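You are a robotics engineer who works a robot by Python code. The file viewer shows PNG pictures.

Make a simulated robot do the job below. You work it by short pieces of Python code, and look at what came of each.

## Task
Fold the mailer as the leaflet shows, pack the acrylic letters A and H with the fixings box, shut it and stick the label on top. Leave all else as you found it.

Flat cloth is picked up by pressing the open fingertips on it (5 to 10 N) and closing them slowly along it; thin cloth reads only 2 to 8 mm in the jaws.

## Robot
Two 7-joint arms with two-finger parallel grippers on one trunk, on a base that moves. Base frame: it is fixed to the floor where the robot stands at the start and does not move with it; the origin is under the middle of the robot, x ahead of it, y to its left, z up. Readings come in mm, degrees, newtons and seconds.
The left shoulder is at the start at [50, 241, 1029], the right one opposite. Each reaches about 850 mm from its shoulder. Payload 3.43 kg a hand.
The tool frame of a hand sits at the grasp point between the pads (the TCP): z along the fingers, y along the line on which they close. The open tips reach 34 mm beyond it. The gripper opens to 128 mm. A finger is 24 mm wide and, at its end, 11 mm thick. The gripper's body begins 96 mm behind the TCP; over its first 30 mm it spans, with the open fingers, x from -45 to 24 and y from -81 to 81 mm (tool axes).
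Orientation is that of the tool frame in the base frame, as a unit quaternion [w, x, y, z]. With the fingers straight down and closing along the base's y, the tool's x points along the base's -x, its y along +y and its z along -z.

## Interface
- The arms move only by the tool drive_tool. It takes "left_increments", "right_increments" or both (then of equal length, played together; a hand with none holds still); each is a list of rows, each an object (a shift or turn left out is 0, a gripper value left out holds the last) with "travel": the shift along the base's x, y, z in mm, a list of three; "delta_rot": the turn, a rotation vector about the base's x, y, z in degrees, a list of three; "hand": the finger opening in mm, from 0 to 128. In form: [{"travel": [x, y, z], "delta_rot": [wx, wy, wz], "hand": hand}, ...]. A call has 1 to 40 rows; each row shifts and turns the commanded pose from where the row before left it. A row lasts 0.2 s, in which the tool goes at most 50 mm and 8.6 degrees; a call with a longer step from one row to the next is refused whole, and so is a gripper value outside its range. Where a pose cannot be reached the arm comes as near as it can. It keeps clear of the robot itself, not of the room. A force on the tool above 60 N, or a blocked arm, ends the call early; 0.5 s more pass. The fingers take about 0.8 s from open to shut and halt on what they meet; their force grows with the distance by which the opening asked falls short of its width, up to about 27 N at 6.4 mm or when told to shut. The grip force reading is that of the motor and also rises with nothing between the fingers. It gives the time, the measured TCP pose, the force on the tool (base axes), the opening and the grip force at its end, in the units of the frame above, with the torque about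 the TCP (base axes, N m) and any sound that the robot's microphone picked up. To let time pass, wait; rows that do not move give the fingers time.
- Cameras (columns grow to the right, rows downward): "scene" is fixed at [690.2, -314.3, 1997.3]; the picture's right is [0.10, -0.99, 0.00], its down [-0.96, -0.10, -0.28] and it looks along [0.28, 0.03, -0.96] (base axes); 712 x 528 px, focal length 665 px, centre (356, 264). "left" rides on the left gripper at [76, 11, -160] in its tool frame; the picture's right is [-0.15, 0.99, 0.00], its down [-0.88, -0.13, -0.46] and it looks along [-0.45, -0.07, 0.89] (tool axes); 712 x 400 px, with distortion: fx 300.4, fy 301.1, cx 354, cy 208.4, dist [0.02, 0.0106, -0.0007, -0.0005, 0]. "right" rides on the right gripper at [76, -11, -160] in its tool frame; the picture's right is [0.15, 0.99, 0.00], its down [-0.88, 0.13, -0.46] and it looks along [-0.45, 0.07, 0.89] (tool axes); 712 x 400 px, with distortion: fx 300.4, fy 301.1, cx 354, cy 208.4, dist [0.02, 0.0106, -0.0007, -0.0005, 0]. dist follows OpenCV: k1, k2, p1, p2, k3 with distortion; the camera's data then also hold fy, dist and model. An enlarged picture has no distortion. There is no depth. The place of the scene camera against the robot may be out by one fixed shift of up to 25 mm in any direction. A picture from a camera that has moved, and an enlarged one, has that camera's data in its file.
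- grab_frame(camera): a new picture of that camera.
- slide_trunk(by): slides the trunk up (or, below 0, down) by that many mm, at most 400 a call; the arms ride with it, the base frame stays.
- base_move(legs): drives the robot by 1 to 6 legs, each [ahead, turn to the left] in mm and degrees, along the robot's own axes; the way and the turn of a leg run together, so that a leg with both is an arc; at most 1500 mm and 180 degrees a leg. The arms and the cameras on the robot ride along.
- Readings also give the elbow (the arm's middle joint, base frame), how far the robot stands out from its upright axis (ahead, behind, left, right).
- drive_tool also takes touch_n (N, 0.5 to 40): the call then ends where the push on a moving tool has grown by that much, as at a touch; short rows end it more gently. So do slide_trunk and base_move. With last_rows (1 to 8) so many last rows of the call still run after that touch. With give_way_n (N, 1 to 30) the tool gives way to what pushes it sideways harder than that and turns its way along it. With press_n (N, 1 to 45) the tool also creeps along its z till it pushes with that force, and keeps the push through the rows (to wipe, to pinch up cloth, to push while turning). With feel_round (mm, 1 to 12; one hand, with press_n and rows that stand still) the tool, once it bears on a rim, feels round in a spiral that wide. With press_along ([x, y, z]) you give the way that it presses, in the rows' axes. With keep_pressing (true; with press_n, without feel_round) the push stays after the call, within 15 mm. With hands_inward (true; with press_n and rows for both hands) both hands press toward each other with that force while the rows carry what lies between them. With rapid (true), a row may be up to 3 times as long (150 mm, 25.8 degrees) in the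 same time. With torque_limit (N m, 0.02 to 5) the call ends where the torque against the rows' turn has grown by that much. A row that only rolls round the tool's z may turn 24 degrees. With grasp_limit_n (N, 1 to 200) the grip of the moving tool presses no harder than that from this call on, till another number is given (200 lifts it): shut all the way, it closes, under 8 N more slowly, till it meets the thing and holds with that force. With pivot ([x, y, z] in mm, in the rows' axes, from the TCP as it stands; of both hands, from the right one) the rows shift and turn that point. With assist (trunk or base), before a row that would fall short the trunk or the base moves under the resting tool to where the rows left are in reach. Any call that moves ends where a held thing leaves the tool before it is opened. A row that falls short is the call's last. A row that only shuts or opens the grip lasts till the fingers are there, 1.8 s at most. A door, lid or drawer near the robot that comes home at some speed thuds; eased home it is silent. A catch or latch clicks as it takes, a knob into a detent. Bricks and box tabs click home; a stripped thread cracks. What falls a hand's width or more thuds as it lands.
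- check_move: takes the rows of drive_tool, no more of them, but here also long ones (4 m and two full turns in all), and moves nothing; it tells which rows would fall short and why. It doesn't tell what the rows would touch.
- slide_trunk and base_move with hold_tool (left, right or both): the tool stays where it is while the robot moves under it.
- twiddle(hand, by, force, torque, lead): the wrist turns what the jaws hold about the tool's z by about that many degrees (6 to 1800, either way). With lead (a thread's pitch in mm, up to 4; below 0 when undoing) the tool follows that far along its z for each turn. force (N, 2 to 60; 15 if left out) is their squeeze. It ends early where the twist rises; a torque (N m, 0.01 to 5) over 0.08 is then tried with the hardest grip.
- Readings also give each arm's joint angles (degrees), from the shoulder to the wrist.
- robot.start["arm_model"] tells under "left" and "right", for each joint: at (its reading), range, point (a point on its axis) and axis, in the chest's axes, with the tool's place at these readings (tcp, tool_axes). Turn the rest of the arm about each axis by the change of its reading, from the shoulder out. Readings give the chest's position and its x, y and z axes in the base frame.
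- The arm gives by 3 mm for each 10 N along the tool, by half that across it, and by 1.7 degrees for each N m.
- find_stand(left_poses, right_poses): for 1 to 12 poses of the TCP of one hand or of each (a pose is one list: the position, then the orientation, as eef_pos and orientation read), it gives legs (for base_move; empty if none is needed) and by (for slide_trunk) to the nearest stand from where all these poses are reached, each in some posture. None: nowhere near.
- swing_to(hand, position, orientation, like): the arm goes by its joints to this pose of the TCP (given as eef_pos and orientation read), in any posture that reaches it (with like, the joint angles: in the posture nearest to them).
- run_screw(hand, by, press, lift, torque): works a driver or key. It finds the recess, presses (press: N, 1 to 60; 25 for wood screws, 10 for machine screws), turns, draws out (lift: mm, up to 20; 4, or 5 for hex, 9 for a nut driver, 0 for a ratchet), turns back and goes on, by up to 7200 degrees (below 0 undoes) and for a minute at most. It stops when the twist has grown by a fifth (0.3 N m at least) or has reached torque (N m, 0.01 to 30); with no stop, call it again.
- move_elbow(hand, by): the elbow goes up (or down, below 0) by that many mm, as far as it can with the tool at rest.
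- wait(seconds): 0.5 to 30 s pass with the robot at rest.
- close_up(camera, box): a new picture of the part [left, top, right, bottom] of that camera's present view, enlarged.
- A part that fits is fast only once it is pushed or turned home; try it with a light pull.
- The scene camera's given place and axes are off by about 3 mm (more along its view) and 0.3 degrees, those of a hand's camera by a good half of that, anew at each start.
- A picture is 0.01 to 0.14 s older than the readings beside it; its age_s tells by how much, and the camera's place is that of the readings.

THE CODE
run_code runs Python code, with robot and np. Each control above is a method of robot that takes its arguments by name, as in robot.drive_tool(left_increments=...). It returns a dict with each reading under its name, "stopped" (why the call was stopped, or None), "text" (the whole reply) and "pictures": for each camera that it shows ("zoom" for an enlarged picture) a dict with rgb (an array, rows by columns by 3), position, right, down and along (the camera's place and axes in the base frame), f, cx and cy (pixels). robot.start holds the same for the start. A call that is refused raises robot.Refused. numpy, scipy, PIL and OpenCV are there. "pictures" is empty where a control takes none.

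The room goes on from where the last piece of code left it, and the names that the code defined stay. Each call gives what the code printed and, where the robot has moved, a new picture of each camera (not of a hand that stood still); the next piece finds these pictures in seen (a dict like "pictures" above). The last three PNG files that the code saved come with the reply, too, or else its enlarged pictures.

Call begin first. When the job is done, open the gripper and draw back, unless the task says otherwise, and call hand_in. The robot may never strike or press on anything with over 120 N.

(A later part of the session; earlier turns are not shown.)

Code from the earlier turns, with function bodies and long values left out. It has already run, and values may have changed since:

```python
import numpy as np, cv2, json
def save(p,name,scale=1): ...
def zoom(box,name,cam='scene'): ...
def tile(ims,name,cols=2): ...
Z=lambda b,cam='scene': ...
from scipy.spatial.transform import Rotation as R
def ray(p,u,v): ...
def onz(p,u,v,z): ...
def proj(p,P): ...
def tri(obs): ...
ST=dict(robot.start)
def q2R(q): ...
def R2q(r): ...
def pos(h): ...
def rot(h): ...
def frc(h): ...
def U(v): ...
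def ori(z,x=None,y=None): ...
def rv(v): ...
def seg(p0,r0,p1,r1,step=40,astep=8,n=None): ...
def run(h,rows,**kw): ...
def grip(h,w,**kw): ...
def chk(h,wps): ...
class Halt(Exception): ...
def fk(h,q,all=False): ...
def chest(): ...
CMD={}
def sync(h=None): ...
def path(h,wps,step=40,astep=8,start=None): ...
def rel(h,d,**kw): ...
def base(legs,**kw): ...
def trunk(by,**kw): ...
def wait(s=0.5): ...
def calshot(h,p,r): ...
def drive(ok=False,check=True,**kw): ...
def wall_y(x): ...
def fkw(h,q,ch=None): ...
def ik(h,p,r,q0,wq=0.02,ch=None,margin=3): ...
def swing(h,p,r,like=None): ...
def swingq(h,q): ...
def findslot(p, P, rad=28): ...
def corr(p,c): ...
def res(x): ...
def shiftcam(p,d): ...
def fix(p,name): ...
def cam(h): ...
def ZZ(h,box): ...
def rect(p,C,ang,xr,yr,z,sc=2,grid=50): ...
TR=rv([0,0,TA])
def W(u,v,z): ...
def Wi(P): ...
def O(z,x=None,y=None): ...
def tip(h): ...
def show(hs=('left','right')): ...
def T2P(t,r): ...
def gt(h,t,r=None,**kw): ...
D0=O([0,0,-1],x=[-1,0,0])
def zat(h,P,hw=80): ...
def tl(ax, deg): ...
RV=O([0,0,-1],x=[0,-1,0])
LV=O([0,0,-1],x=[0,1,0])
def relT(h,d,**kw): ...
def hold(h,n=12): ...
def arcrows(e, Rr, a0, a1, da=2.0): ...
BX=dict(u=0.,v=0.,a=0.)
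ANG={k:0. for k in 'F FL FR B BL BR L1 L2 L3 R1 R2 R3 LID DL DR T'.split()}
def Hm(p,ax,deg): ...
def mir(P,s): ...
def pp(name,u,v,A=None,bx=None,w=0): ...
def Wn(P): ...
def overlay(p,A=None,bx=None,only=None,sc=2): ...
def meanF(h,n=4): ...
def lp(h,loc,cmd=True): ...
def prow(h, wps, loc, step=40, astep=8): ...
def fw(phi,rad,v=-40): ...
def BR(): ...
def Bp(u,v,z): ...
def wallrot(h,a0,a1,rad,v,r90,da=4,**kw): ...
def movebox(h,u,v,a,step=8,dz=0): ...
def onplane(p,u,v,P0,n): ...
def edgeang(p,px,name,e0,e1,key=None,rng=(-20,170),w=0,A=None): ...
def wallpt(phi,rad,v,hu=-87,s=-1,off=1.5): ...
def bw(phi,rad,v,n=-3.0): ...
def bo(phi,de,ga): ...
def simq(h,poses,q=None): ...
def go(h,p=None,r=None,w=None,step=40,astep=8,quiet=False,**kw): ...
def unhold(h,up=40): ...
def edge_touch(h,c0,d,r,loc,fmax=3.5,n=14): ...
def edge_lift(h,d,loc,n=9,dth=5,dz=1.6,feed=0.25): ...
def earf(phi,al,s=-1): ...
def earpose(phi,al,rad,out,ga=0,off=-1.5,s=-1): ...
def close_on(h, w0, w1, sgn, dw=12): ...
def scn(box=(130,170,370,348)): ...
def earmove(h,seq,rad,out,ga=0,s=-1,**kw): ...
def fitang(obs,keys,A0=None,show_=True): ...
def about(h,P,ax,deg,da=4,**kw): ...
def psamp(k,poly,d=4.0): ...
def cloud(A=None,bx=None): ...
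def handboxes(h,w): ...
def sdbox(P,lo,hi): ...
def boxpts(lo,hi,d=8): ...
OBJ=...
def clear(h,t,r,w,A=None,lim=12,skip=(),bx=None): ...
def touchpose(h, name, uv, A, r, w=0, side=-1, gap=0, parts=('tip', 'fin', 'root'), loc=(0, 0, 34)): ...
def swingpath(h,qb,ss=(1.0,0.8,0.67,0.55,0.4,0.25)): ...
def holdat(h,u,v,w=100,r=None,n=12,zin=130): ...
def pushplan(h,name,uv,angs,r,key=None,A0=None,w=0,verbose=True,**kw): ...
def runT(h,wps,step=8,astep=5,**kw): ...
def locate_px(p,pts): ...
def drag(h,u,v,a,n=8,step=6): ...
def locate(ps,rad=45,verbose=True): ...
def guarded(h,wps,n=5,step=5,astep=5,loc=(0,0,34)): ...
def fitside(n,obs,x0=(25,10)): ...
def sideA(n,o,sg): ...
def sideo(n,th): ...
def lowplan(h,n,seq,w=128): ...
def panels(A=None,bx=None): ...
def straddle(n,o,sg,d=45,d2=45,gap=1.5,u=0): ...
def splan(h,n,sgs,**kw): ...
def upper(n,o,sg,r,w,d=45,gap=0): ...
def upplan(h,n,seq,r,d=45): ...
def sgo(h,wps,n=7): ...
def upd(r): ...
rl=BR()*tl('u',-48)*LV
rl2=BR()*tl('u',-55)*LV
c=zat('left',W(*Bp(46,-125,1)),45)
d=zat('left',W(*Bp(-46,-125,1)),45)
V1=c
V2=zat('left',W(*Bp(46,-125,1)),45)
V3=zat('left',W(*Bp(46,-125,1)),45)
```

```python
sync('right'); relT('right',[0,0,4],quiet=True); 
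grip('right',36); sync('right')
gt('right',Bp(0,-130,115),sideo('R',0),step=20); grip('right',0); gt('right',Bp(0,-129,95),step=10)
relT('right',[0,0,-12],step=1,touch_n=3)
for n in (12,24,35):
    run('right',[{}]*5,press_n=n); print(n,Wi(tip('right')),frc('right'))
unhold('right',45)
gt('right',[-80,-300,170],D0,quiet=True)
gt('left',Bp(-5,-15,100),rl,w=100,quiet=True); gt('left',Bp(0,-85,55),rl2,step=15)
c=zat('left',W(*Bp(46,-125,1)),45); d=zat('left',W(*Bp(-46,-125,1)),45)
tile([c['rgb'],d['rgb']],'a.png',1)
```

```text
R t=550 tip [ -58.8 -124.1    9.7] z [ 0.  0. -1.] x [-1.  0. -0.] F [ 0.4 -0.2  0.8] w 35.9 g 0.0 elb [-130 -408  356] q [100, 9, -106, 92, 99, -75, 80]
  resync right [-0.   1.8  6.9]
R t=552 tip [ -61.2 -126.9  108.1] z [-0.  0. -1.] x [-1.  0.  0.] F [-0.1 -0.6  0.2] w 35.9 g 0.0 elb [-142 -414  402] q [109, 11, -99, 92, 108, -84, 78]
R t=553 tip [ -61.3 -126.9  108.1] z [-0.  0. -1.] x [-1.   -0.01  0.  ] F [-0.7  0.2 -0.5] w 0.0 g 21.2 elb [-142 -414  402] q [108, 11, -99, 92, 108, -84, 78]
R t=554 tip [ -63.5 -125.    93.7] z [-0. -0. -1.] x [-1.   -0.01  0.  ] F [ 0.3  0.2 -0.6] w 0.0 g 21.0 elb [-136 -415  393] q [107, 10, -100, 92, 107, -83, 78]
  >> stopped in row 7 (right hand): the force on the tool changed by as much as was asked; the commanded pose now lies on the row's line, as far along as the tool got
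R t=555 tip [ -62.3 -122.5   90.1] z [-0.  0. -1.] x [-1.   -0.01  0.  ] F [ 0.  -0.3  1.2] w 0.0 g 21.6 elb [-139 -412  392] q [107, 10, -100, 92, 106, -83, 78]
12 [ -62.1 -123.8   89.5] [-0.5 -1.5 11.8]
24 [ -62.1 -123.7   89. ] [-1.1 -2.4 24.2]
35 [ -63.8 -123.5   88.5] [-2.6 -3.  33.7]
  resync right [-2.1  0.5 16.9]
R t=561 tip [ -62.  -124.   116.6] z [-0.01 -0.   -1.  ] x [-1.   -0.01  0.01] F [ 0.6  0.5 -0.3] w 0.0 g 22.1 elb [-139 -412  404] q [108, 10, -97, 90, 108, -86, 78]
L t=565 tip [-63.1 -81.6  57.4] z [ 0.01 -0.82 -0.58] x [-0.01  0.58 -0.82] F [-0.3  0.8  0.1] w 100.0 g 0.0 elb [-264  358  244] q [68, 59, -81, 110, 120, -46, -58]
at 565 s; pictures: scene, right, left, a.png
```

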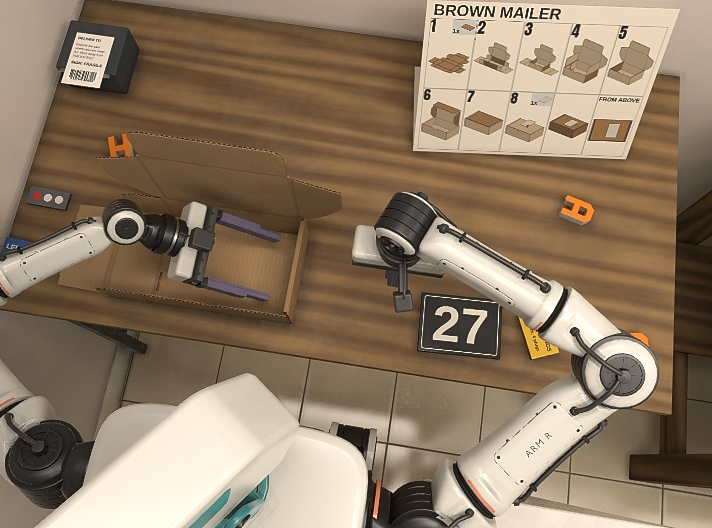

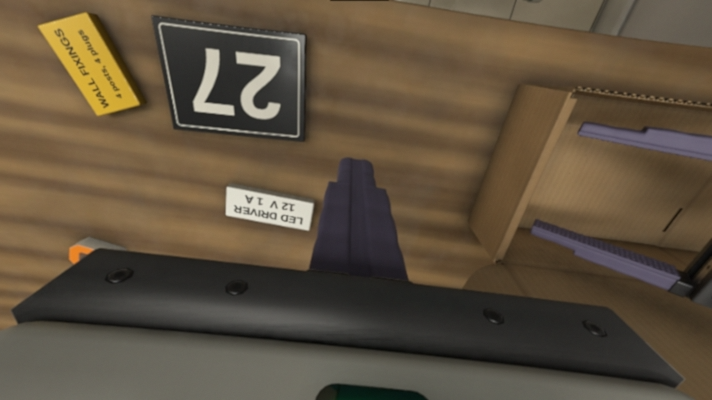

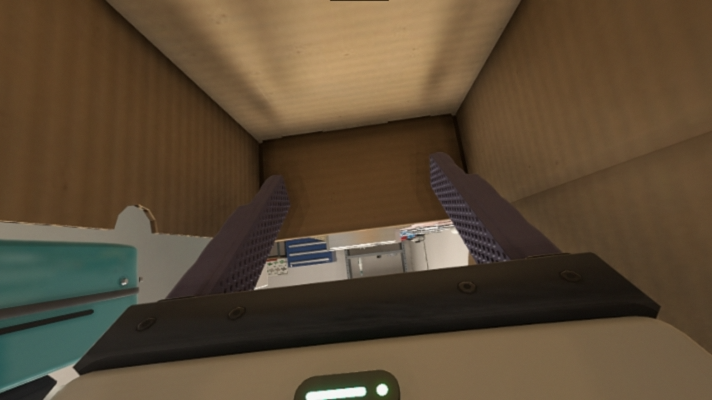

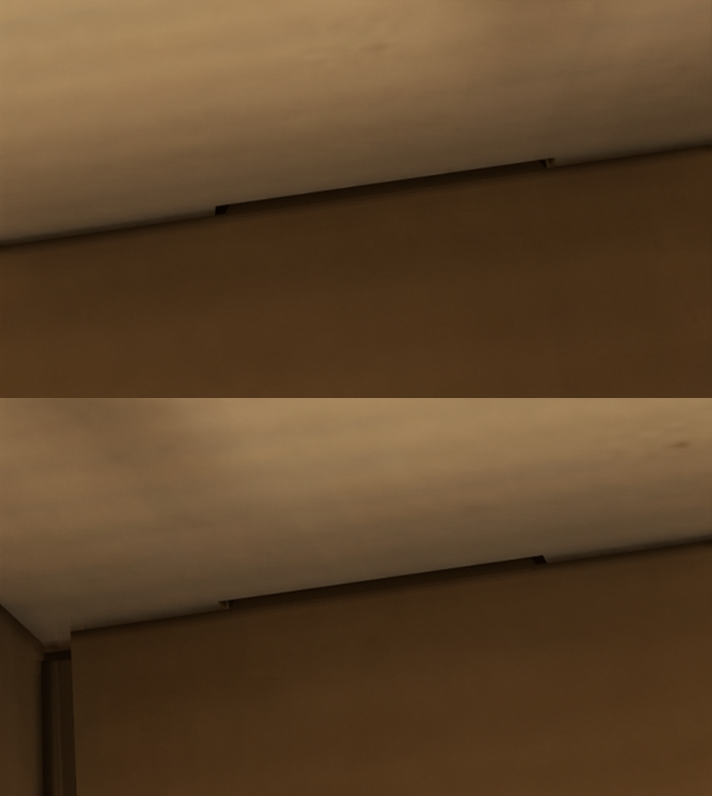

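```python
import inspect
names=[k for k,v in globals().items() if inspect.isfunction(v) and v.__module__ in (None,'__main__','builtins') or (inspect.isfunction(v) and v.__code__.co_filename.startswith('<'))]
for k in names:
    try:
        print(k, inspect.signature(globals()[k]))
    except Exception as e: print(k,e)
show()
print(BX, ANG)
```

```text
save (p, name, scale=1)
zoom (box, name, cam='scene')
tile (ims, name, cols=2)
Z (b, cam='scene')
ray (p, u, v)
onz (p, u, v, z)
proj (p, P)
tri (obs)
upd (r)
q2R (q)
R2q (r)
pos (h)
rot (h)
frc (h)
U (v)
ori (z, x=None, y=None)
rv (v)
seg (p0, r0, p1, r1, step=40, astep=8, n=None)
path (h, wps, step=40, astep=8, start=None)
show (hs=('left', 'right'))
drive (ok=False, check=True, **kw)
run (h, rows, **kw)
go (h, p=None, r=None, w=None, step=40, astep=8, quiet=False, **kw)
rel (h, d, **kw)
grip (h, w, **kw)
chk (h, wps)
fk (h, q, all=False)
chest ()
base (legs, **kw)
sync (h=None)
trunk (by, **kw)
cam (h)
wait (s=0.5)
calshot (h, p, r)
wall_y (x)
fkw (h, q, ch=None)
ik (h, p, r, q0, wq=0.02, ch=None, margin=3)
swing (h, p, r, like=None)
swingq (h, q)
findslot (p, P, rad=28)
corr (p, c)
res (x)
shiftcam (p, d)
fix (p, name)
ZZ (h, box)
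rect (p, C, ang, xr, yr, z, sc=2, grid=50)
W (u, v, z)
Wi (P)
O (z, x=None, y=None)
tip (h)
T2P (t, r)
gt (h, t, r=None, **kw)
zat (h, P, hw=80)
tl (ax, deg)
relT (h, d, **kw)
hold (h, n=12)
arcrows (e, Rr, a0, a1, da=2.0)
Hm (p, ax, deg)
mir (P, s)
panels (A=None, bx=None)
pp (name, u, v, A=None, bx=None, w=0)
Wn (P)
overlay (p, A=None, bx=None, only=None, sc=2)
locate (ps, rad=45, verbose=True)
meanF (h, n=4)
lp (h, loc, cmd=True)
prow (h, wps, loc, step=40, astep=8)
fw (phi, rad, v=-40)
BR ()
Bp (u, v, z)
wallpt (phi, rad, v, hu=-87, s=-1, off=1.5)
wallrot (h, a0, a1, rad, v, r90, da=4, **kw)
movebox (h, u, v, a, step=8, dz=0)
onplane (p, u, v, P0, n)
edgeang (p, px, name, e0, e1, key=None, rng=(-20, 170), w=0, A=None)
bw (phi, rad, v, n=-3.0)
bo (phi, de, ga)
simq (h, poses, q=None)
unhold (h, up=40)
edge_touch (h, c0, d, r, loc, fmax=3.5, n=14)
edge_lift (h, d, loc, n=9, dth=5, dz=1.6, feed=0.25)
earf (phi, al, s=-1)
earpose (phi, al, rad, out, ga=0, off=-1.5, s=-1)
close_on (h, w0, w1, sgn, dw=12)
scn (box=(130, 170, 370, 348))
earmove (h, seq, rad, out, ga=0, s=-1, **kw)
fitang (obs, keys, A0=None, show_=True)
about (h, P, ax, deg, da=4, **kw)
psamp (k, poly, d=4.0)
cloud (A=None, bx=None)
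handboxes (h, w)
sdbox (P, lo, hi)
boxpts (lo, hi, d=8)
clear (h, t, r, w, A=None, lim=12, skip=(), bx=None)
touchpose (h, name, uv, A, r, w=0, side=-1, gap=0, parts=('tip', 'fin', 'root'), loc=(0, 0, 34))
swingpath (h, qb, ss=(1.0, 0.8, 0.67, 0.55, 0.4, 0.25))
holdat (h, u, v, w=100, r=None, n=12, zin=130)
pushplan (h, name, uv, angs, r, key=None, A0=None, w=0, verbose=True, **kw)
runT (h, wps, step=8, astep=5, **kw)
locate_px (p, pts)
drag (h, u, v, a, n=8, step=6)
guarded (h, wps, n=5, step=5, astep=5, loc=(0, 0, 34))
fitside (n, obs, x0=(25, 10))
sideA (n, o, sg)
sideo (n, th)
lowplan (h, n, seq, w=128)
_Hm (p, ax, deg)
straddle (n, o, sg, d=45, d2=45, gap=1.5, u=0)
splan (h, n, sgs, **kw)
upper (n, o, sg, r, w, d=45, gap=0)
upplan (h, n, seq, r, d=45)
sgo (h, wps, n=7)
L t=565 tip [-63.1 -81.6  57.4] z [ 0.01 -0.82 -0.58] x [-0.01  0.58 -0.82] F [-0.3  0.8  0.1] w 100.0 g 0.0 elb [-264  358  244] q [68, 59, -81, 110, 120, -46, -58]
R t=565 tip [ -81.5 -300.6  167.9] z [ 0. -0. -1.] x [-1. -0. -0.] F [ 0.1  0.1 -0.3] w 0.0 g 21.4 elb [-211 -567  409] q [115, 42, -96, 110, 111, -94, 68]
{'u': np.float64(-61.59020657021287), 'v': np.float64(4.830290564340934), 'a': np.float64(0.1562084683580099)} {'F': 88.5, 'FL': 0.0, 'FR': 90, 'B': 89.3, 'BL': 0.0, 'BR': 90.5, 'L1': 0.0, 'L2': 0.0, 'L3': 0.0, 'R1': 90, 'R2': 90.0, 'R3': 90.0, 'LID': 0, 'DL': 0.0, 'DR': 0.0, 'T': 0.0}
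at 565 s; pictures: none, as the robot has not moved
```

```python
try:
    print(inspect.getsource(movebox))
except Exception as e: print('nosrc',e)
import dis
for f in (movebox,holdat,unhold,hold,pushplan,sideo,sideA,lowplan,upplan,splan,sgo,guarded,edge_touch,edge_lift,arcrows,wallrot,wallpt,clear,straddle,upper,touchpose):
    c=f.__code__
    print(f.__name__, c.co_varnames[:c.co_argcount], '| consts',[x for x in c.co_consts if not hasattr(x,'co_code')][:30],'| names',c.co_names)
gt('left',Bp(-5,-15,100),rl)
gt('left',Bp(-8,60,120),BR()*tl('u',-15)*LV)
show()
```

```text
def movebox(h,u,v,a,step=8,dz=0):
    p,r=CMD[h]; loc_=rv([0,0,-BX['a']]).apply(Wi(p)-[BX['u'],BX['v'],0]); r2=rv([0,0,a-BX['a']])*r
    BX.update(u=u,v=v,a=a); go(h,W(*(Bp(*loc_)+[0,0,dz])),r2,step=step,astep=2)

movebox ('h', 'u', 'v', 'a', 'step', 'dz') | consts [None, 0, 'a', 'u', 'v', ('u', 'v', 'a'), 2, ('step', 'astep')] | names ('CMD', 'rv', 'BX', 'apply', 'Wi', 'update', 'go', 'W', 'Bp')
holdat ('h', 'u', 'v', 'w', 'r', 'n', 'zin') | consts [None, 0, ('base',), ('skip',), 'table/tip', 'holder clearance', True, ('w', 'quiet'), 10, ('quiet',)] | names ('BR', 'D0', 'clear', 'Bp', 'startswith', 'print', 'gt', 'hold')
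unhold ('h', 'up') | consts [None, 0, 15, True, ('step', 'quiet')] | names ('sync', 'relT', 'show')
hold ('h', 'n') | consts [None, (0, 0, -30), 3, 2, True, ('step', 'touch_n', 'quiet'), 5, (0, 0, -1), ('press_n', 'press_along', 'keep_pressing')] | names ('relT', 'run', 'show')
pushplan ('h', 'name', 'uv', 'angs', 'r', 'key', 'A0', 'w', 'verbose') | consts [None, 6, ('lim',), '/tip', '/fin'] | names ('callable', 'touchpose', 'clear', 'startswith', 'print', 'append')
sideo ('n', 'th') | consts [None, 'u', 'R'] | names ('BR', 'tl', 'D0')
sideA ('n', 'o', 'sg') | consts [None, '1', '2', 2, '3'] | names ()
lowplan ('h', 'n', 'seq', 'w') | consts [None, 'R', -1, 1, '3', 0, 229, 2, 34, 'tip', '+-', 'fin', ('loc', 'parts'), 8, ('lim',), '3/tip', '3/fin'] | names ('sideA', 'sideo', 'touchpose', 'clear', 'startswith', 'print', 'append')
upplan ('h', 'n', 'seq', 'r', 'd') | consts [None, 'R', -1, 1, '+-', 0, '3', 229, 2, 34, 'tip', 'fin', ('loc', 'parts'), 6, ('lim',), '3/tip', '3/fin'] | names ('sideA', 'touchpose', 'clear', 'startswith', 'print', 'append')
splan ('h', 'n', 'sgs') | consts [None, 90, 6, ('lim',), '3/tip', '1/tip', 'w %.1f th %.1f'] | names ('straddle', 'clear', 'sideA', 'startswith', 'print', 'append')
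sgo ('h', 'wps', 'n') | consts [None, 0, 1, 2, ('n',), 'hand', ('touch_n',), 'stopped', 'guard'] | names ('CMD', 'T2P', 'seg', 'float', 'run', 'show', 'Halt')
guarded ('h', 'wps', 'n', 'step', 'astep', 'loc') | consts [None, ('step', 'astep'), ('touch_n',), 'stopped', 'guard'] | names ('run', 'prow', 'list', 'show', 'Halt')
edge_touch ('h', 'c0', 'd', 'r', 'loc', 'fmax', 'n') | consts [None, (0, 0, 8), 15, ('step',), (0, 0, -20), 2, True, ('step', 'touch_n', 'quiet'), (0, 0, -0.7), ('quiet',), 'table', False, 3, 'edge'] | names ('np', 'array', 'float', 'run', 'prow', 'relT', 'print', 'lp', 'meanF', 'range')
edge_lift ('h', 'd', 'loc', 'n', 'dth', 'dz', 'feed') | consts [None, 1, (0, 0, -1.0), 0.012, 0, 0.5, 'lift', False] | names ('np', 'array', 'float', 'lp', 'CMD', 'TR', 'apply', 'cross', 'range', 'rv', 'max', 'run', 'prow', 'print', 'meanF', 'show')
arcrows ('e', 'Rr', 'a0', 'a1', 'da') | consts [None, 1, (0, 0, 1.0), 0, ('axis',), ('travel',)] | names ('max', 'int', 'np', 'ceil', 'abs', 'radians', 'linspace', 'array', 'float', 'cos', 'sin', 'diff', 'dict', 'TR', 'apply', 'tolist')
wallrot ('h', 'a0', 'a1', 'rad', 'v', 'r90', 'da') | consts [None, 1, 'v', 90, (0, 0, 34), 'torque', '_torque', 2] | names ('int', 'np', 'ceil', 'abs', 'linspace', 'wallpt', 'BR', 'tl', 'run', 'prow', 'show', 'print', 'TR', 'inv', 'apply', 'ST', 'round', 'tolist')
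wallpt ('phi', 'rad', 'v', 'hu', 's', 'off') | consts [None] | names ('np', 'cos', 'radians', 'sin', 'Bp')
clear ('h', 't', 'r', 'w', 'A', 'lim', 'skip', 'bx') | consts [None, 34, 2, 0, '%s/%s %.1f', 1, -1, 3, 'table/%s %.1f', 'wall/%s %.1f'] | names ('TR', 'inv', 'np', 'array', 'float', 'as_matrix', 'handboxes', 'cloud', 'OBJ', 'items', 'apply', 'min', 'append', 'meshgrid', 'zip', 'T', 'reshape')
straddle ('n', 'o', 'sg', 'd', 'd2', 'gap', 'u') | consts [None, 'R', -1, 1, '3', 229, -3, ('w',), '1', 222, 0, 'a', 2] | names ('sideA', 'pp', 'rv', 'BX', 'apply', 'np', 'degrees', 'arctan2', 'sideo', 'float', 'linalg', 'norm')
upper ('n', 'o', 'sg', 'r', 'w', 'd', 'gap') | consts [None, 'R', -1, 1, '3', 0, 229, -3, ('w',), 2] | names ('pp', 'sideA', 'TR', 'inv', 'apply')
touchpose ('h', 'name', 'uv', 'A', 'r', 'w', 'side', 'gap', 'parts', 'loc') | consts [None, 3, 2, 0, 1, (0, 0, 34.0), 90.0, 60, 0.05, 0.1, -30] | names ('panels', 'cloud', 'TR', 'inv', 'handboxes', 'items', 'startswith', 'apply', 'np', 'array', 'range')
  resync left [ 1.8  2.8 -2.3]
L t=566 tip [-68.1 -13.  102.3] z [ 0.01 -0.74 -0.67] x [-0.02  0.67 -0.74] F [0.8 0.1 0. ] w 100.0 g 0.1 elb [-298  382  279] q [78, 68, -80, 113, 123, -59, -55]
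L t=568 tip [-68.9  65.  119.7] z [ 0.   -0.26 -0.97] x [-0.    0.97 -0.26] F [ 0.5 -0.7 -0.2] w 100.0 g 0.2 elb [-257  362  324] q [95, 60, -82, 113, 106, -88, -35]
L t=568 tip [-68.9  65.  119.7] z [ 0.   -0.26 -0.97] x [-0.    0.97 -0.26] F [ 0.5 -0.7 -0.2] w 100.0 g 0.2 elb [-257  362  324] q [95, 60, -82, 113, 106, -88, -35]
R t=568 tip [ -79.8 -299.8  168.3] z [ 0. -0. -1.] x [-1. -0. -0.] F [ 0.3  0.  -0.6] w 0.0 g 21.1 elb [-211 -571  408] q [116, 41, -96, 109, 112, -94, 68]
at 567 s; pictures: scene, left
```

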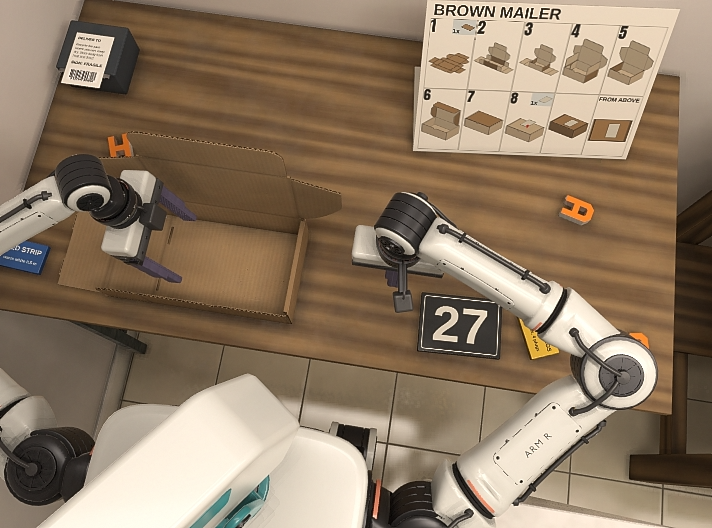

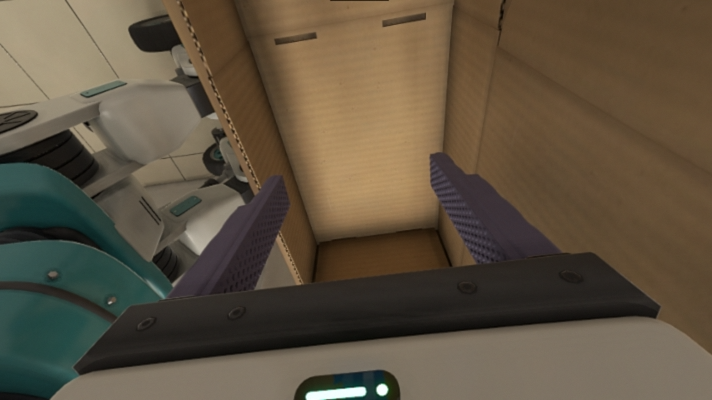

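```python
for k,v in OBJ.items(): print(k, v.min(0).round(), v.max(0).round())
```

```text
driver [  20. -452.   -3.] [  72. -338.   22.]
plate [-162. -512.   -3.] [ -43. -355.   10.]
strip [-133.  319.   -3.] [-72. 405.  24.]
remote [ -4. 322.  -3.] [ 42. 402.  14.]
H [105. 238.  -3.] [182. 298.  28.]
disp [255. 292.  -3.] [392. 415. 112.]
leaf [ 235. -760.   -3.] [ 430. -280.  330.]
at 567 s; pictures: none, as the robot has not moved
```

```python
print(LV.as_matrix().round(2), RV.as_matrix().round(2))
```

```text
[[ 0.1  1.   0. ]
 [ 1.  -0.1  0. ]
 [ 0.   0.  -1. ]] [[-0.1 -1.   0. ]
 [-1.   0.1 -0. ]
 [ 0.   0.  -1. ]]
at 567 s; pictures: none, as the robot has not moved
```

```python
gt('left',Bp(-15,130,160),BR()*tl('u',-5)*LV,w=0)
gt('left',Bp(-30,190,170),BR()*D0)
for z in (130,60,20): print(clear('right',Bp(-88.5,-30,z),BR()*RV,30))
simq('right',[(T2P(Bp(-88.5,-200,150),BR()*RV),BR()*RV),(T2P(Bp(-88.5,-30,130),BR()*RV),BR()*RV),(T2P(Bp(-88.5,-30,20),BR()*RV),BR()*RV),(T2P(Bp(-88.5,-205,20),BR()*RV),BR()*RV)])
p=cam('left'); save(overlay(p),'a.png') if False else None
from PIL import Image
Image.fromarray(overlay(p)).save('a.png')
```

```text
resync left [-2.7  2.  -1. ]
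L t=569 tip [-74.1 133.  161. ] z [ 0.   -0.08 -1.  ] x [-0.    1.   -0.08] F [-0.1 -0.3 -0.4] w 0.1 g 15.3 elb [-269  370  343] q [104, 62, -83, 110, 106, -102, -38]
  resync left [ 2.4 -2.8  1.6]
L t=572 tip [-94.6 197.4 168.4] z [ 0. -0. -1.] x [-1.  0. -0.] F [-0.1 -0.1 -0.4] w 0.1 g 15.5 elb [-310  388  344] q [109, 69, -86, 112, 105, -107, 45]
[]
[]
[]
[108  26 -85 116 110 -94   1] err 0.0 elb [-160. -495.  392.] wr [-150. -195.  420.]
[107  -6 -88  89 107 -90   5] err 0.0 elb [-141. -326.  392.] wr [-150.  -25.  400.]
[ 97  -7 -99  92  97 -80   8] err 0.0 elb [-130. -321.  338.] wr [-150.  -25.  290.]
[ 100   26 -102  121   94  -79    4] err 0.0 elb [-150. -495.  348.] wr [-150. -200.  290.]
at 572 s; pictures: scene, left, a.png
```

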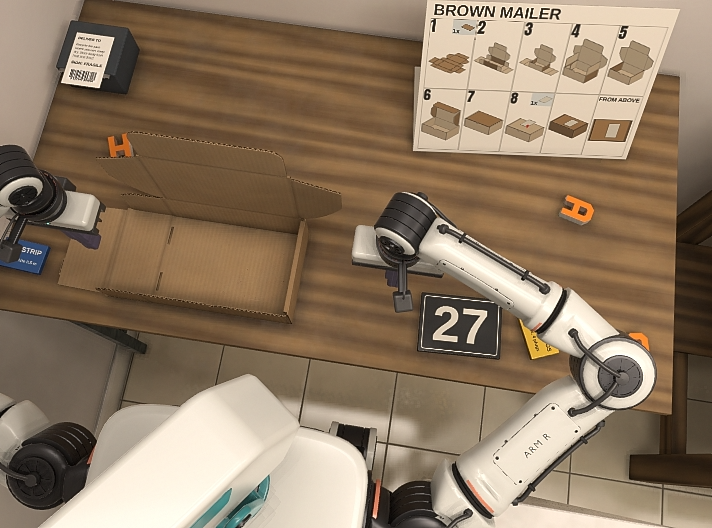

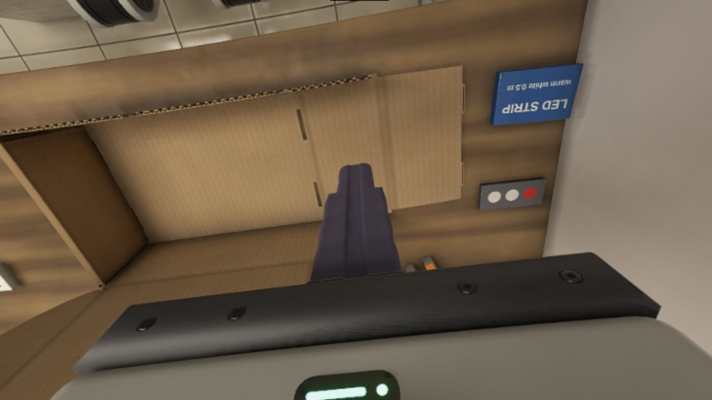

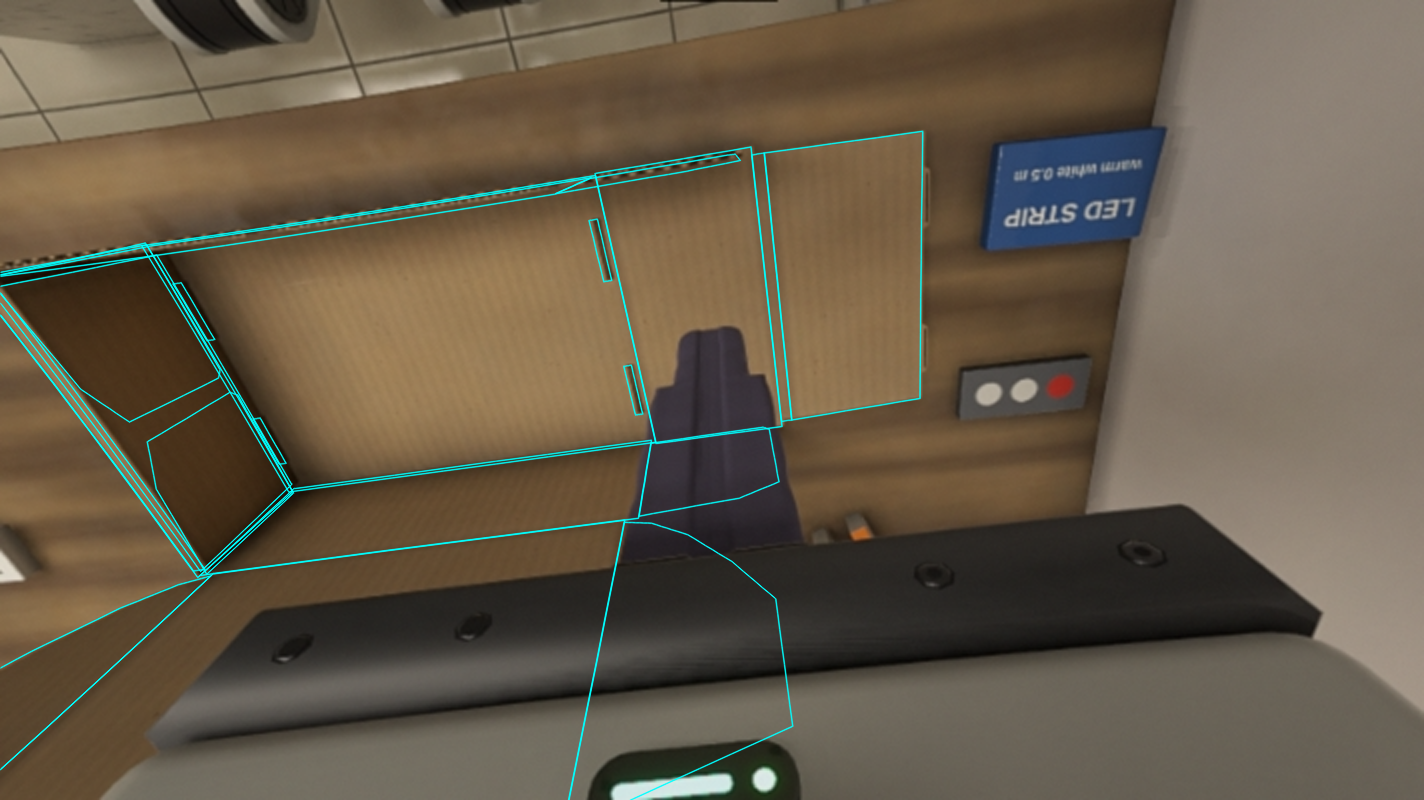

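```python
gt('right',Bp(-88,-200,150),BR()*RV,w=30,quiet=True)
gt('right',Bp(-88,-30,130),quiet=True)
gt('right',Bp(-88,-30,115))
guarded('right',[(Bp(-88,-30,20),BR()*RV)],n=5,step=10)
grip('right',0); print(meanF('right'))
```

```text
resync right [ 1.1  3.6 -0.1]
R t=577 tip [-148.   -23.6  113.7] z [-0.  0. -1.] x [-0. -1. -0.] F [-1.   0.  -0.5] w 29.8 g 0.0 elb [-137 -326  378] q [105, -6, -89, 90, 105, -89, 6]
R t=581 tip [-150.6  -22.7   17.4] z [-0. -0. -1.] x [ 0. -1.  0.] F [-0.2  0.4  0.1] w 29.8 g 0.1 elb [-129 -320  334] q [96, -8, -98, 91, 96, -81, 8]
R t=582 tip [-149.   -22.2   20.6] z [ 0. -0. -1.] x [ 0. -1.  0.] F [ 0.8 -1.3  4.8] w 2.6 g 27.3 elb [-130 -316  342] q [98, -8, -99, 91, 97, -80, 7]
[ 1.3 -0.9  4.4]
at 583 s; pictures: scene, right
```

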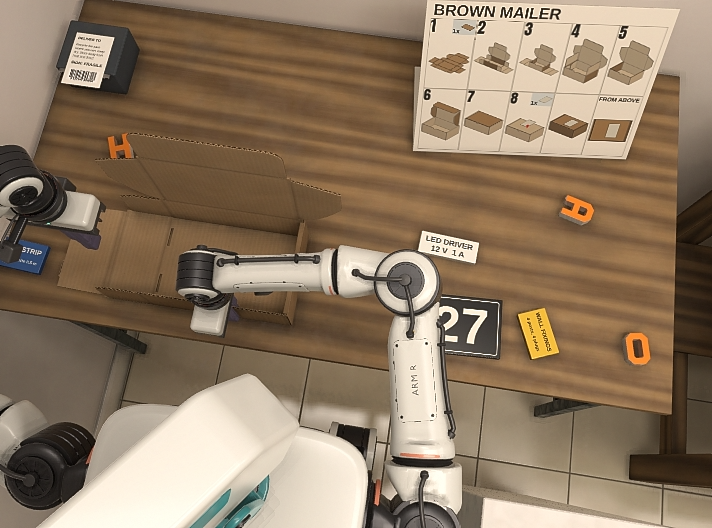

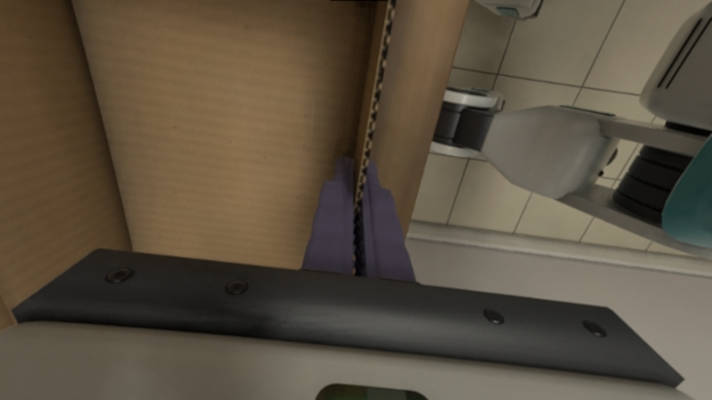

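```python
movebox('right',-58,-80,0,step=8,dz=1.5)
movebox('right',-58,-165,0,step=8)
print(meanF('right'))
gt('left',Bp(-20,230,170),BR()*D0)
p=cam('left'); locate([p]); Image.fromarray(overlay(p)).save('a.png')
```

```text
R t=586 tip [-147.7 -106.1   21.8] z [ 0.  0. -1.] x [ 0.01 -1.   -0.  ] F [0.2 1.  1.8] w 2.5 g 27.2 elb [-128 -401  346] q [98, 8, -100, 107, 95, -79, 7]
R t=588 tip [-144.5 -191.2   21.5] z [ 0.  0. -1.] x [ 0.01 -1.   -0.  ] F [-0.4  0.1  2.6] w 2.5 g 27.4 elb [-146 -486  351] q [100, 24, -102, 119, 94, -78, 4]
[0.8 0.6 2. ]
L t=590 tip [-78.5  63.5 170.7] z [-0.    0.01 -1.  ] x [-1.  0.  0.] F [-0.3  1.  -0.4] w 0.1 g 15.2 elb [-219  319  374] q [108, 48, -86, 110, 108, -102, 65]
box [-60.0, -162.6, 0.2] slots [2, 3] res 0.2
at 590 s; pictures: scene, right, left, a.png
```

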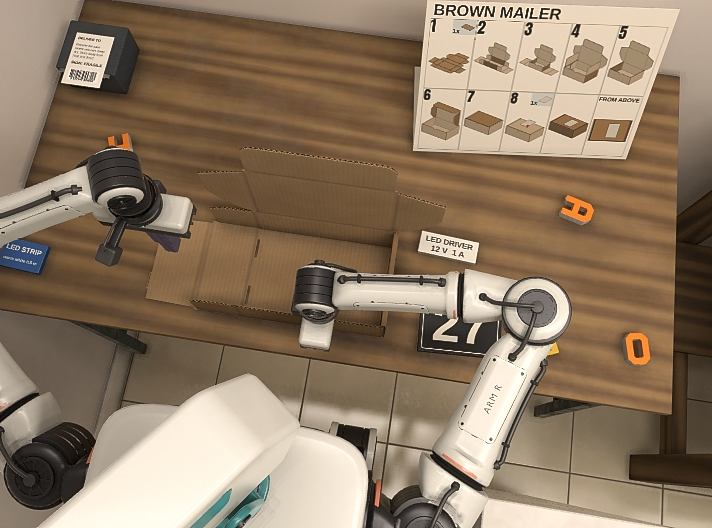

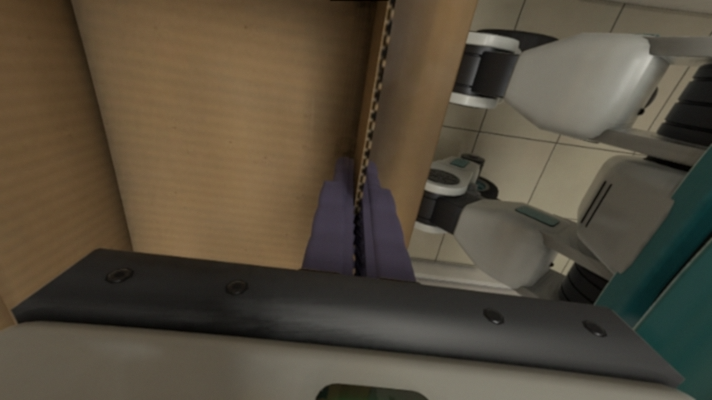

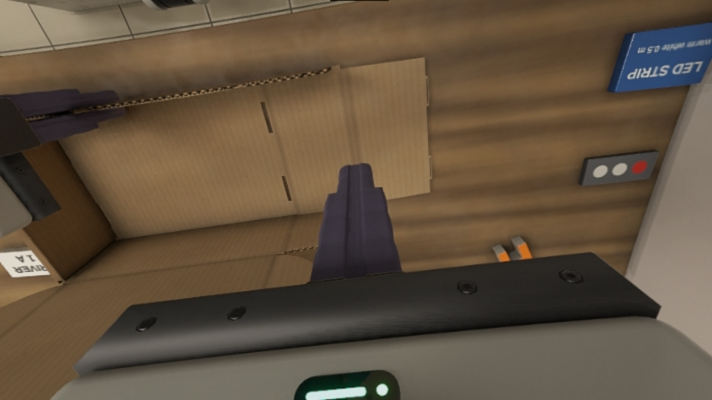

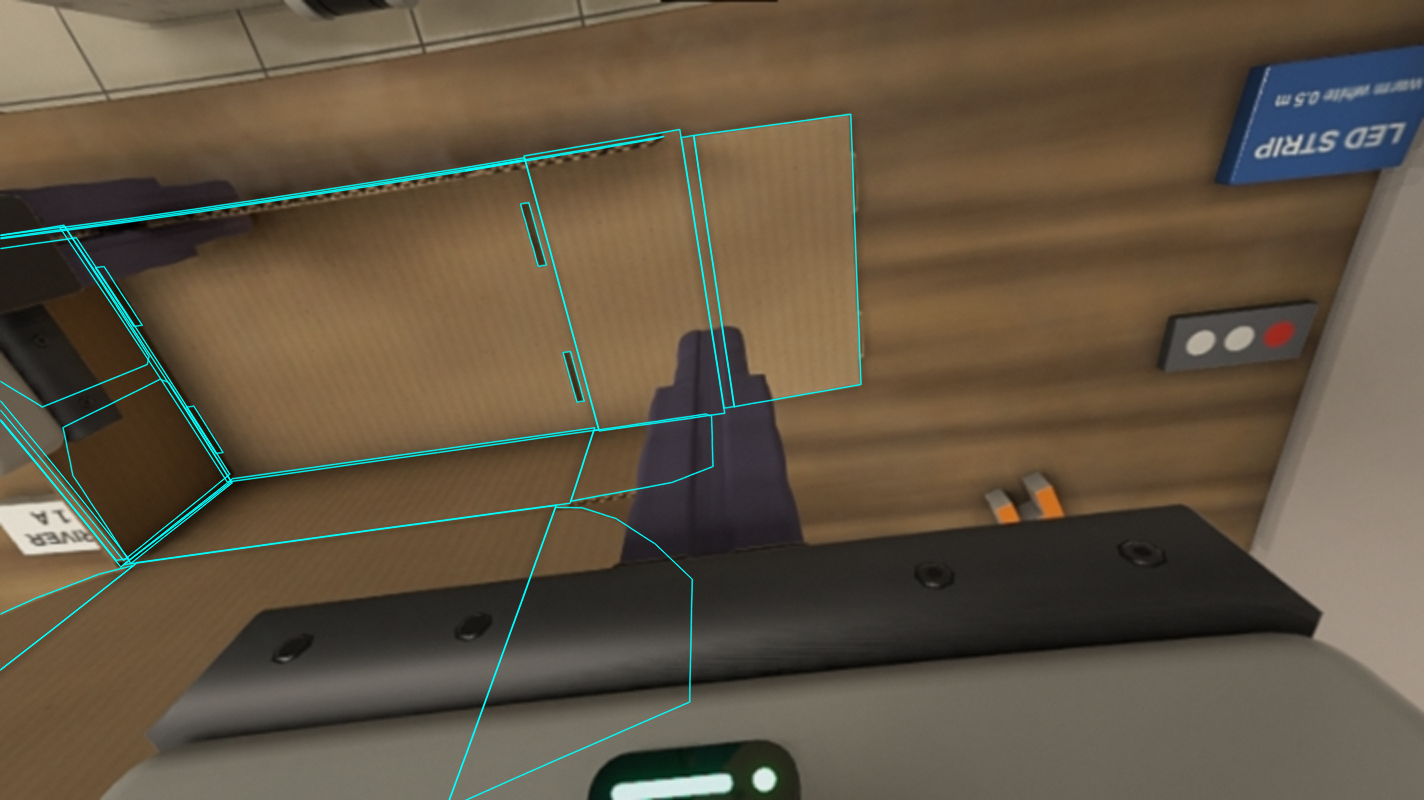

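```python
ANG['F']=89.8; ANG['B']=90.5
OBJ['strip']=boxpts([-140,350,-3],[-65,450,24]); OBJ['remote']=boxpts([-10,335,-3],[50,425,14])
rBL=lambda a: BR()*tl('v',-12*float(np.clip(a/50,0,1)))*tl('u',-40)*D0
angs=[-10,0,10,20,30,40,50,60,70,80,90,100,110,120,128,135]
PB=pushplan('left','BL',(107,193),angs,rBL)
for a,(t,r) in zip(angs,PB): print(a,t,rv([0,0,-BX['a']]).apply(t-[BX['u'],BX['v'],0]))
pre=[(Bp(0,270,120),rBL(0)),(Bp(110,270,90),rBL(0)),(Bp(112,225,45),rBL(0))]
for t,r in pre: print(clear('left',t,r,0))
simq('left',[(T2P(t,r),r) for t,r in pre+PB[::3]])
```

```text
128 [-29.3 -61.   17.5] ['DL/block 4.4']
135 [-26.7 -66.2  17.5] ['DL/block 1.3']
-10 [54.4 26.8 18.2] [115.1 189.1  18.2]
0 [40.2 30.7 18.1] [100.9 193.   18.1]
10 [30.6 32.4 18. ] [ 91.3 194.7  18. ]
20 [20.  32.3 17.9] [ 80.8 194.6  17.9]
30 [ 8.8 29.9 17.8] [ 69.5 192.3  17.8]
40 [-1.9 25.7 17.8] [ 58.8 188.1  17.8]
50 [-11.4  19.8  17.7] [ 49.3 182.3  17.7]
60 [-20.8  10.6  17.6] [ 39.8 173.1  17.6]
70 [-27.7   0.9  17.5] [ 32.9 163.4  17.5]
80 [-32.8 -10.9  17.5] [ 27.8 151.6  17.5]
90 [-35.5 -22.   17.5] [ 25.  140.6  17.5]
100 [-36.2 -33.1  17.4] [ 24.3 129.5  17.4]
110 [-35.4 -42.8  17.5] [ 25.  119.8  17.5]
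120 [-32.9 -52.8  17.5] [ 27.5 109.8  17.5]
128 [-29.3 -61.   17.5] [ 31.  101.6  17.5]
135 [-26.7 -66.2  17.5] [33.6 96.3 17.5]
[]
[]
[]
[ 88  76 -84 103 126 -76  25] err 0.0 elb [-336.  401.  303.] wr [-62. 281. 327.]
[ 86  56 -85  74 126 -79  14] err 0.0 elb [-244.  352.  293.] wr [ 48. 281. 297.]
[ 82  53 -87  77 124 -71  16] err 0.0 elb [-231.  340.  276.] wr [ 51. 236. 252.]
[ 79  49 -88  77 122 -66  18] err 0.0 elb [-217.  326.  265.] wr [ 54. 200. 225.]
[ 78  58 -88  92 119 -59  20] err 0.0 elb [-254.  357.  268.] wr [  2. 206. 224.]
[ 77  65 -90 107 111 -48  25] err 0.0 elb [-287.  378.  271.] wr [-55. 193. 220.]
[ 78  64 -91 113 104 -45  34] err 0.0 elb [-282.  376.  271.] wr [-76. 162. 220.]
[ 79  60 -92 114  99 -43  42] err 0.0 elb [-263.  364.  269.] wr [-79. 131. 220.]
[ 79  55 -93 113  97 -43  46] err 0.0 elb [-243.  349.  267.] wr [-70. 107. 220.]
at 590 s; pictures: none, as the robot has not moved
```

```python
def chkpath(h,wps,w=0,A=None,lim=8,skip=(),ign=()):
    p0,r0=CMD[h]; t0=Wi(p0+34*r0.as_matrix()[:,2]); q=np.array(ST[h+'_joint angles']); worst={}; ev=[]
    for wp in wps:
        t1,r1=np.array(wp[0],float),wp[1]; w=wp[2] if len(wp)>2 and wp[2] is not None else w
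        dw=(r1*r0.inv()).as_rotvec(); n=max(1,int(max(np.linalg.norm(t1-t0)/20,np.degrees(np.linalg.norm(dw))/8)+.99)); bad={}
        for k in range(1,n+1):
            t=t0+(t1-t0)*k/n; r=R.from_rotvec(dw*k/n)*r0
            for c in clear(h,t,r,w,A,lim=lim,skip=skip):
                nm,d=c.split()
                if not nm.startswith(tuple(ign)): bad[nm]=min(bad.get(nm,99),float(d))
            q,e=ik(h,T2P(t,r),r,q,wq=0.05); ev.append(Wi(fkw(h,q)[2][3]))
        print(np.round(t1),np.round(q).astype(int),'err %.1f'%e,'elb',np.round(ev[-1]),bad); t0,r0=t1,r1
    ev=np.array(ev); print('elbow v range',ev[:,1].min().round(),ev[:,1].max().round())
pre=[(Bp(40,262,125),BR()*tl('u',-20)*D0),(Bp(112,250,70),rBL(0)),(Bp(117,215,30),rBL(0)),PB[0]]
chkpath('left',pre,ign=('BL/tip',))
```

```text
[-21.  99. 125.] [ 96  60 -85  99 110 -87  41] err 0.0 elb [-261.  364.  325.] {}
[51. 88. 70.] [ 81  55 -82  75 123 -77  16] err 0.0 elb [-238.  347.  278.] {}
[56. 53. 30.] [ 78  51 -83  75 121 -71  17] err 0.0 elb [-224.  333.  262.] {}
[54. 27. 18.] [ 77  49 -84  77 120 -68  19] err 0.0 elb [-218.  325.  257.] {}
elbow v range 325.0 364.0
at 590 s; pictures: none, as the robot has not moved
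```

```python
relT('right',[0,0,-1.8]); print(meanF('right'))
runT('left',pre[:2],step=25)
guarded('left',pre[2:],n=4,step=8)
guarded('left',PB[1:7],n=6)
print(meanF('left')); show('right')
p=cam('left'); Image.fromarray(overlay(p,{'BL':50})).save('a.png')
```

```text
R t=591 tip [-144.6 -191.4   21.5] z [ 0.  0. -1.] x [ 0. -1. -0.] F [-0.7 -0.1  6. ] w 2.5 g 26.6 elb [-146 -486  351] q [100, 24, -102, 119, 94, -78, 4]
[-1.3  1.   5.5]
L t=594 tip [50.7 85.8 69.8] z [-0.   -0.64 -0.77] x [-1.  0.  0.] F [-0.4 -0.3  0.9] w 0.1 g 15.7 elb [-234  343  277] q [79, 54, -79, 74, 121, -78, 16]
L t=598 tip [54.3 28.2 18.4] z [ 0.   -0.64 -0.77] x [-1. -0. -0.] F [ 0.2  0.  -0.3] w 0.1 g 15.2 elb [-219  324  254] q [74, 48, -80, 77, 118, -69, 19]
L t=602 tip [-11.1  18.9  19.1] z [ 0.16 -0.64 -0.75] x [-0.98 -0.   -0.21] F [ 1.  -0.   0.4] w 0.1 g 15.2 elb [-287  375  263] q [70, 64, -82, 106, 107, -50, 26]
[-0.3  0.5  0.9]
R t=602 tip [-144.9 -191.5   21.5] z [ 0.  0. -1.] x [ 0.01 -1.   -0.  ] F [-0.5  0.2  6.2] w 2.5 g 26.8 elb [-146 -486  351] q [99, 24, -103, 119, 92, -78, 4]
at 602 s; pictures: scene, left, a.png
```

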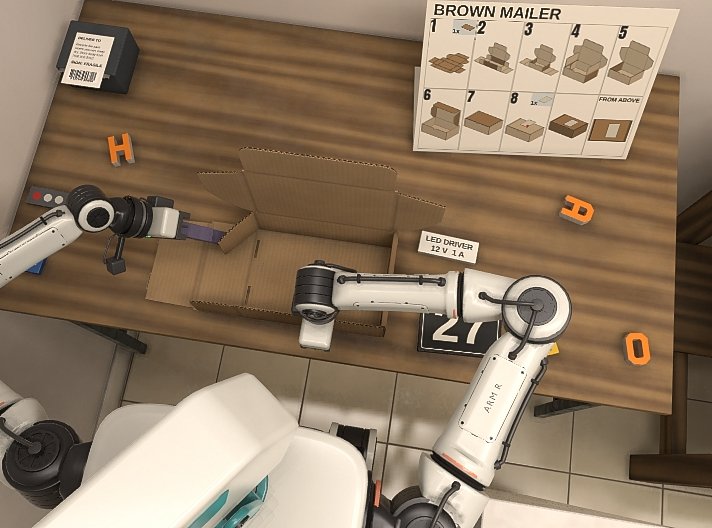

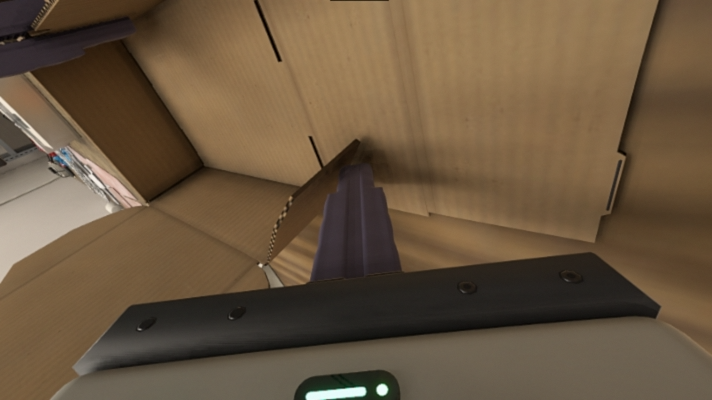

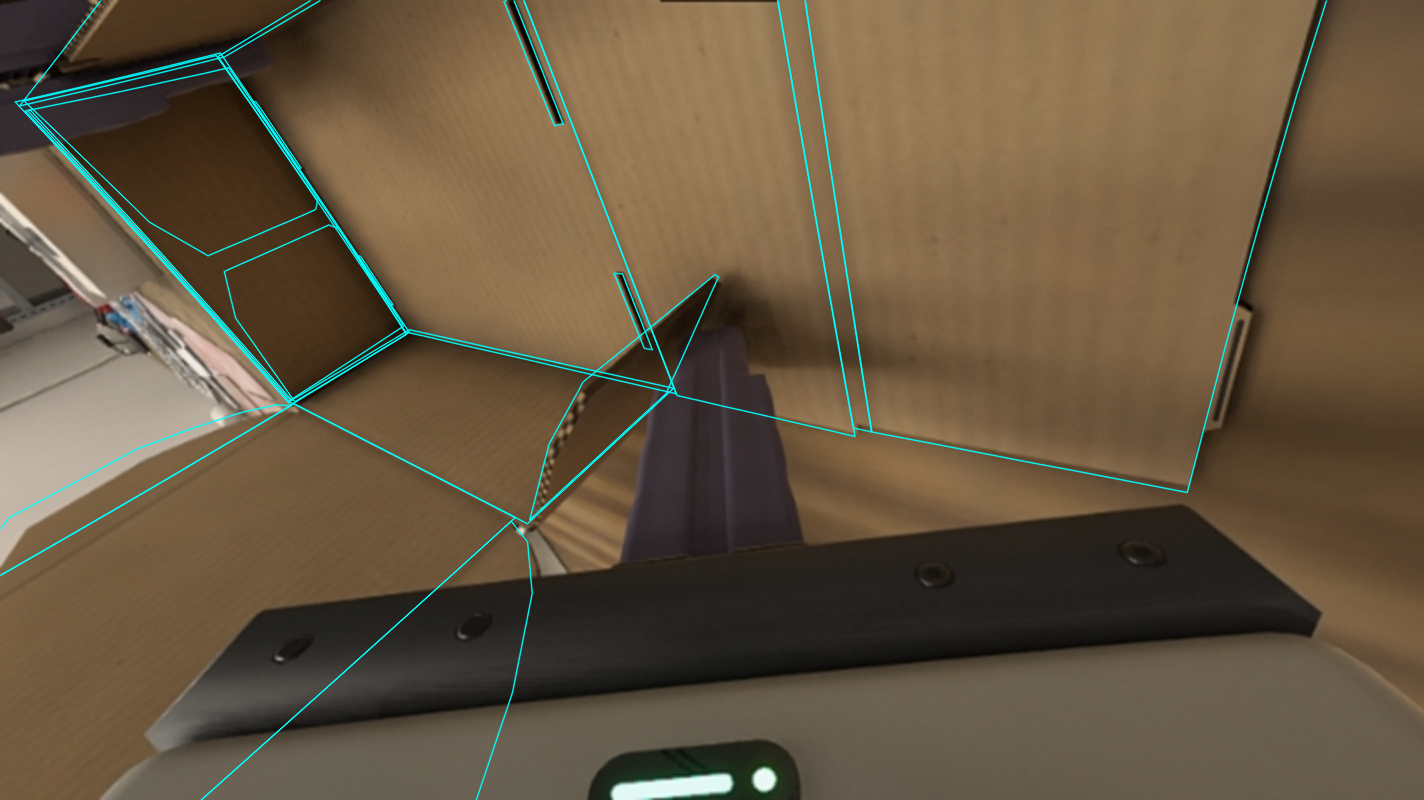

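```python
guarded('left',PB[7:],n=6)
print(meanF('left'))
p=cam('left'); Image.fromarray(overlay(p,{'BL':135})).save('a.png')
runT('left',PB[-2:8:-1],step=8)
gt('left',Bp(20,190,50))
p=cam('left'); Image.fromarray(overlay(p,{'BL':90})).save('b.png')
```

```text
L t=608 tip [-24.1 -65.3  18.1] z [ 0.16 -0.64 -0.75] x [-0.98 -0.   -0.21] F [0.  1.  1.1] w 0.1 g 15.5 elb [-248  346  257] q [73, 55, -86, 112, 94, -46, 45]
[-1.1  0.3  1.1]
L t=611 tip [-31.6  -9.8  21. ] z [ 0.16 -0.64 -0.75] x [-0.98  0.   -0.21] F [-0.1 -0.   0.4] w 0.1 g 15.3 elb [-281  372  263] q [71, 64, -84, 112, 102, -48, 34]
L t=612 tip [-40.1  27.   52.3] z [ 0.16 -0.64 -0.75] x [-0.98 -0.   -0.21] F [ 0.8  0.9 -0.5] w 0.1 g 15.3 elb [-314  390  279] q [72, 71, -80, 114, 108, -53, 29]
at 612 s; pictures: scene, left, a.png, b.png
```

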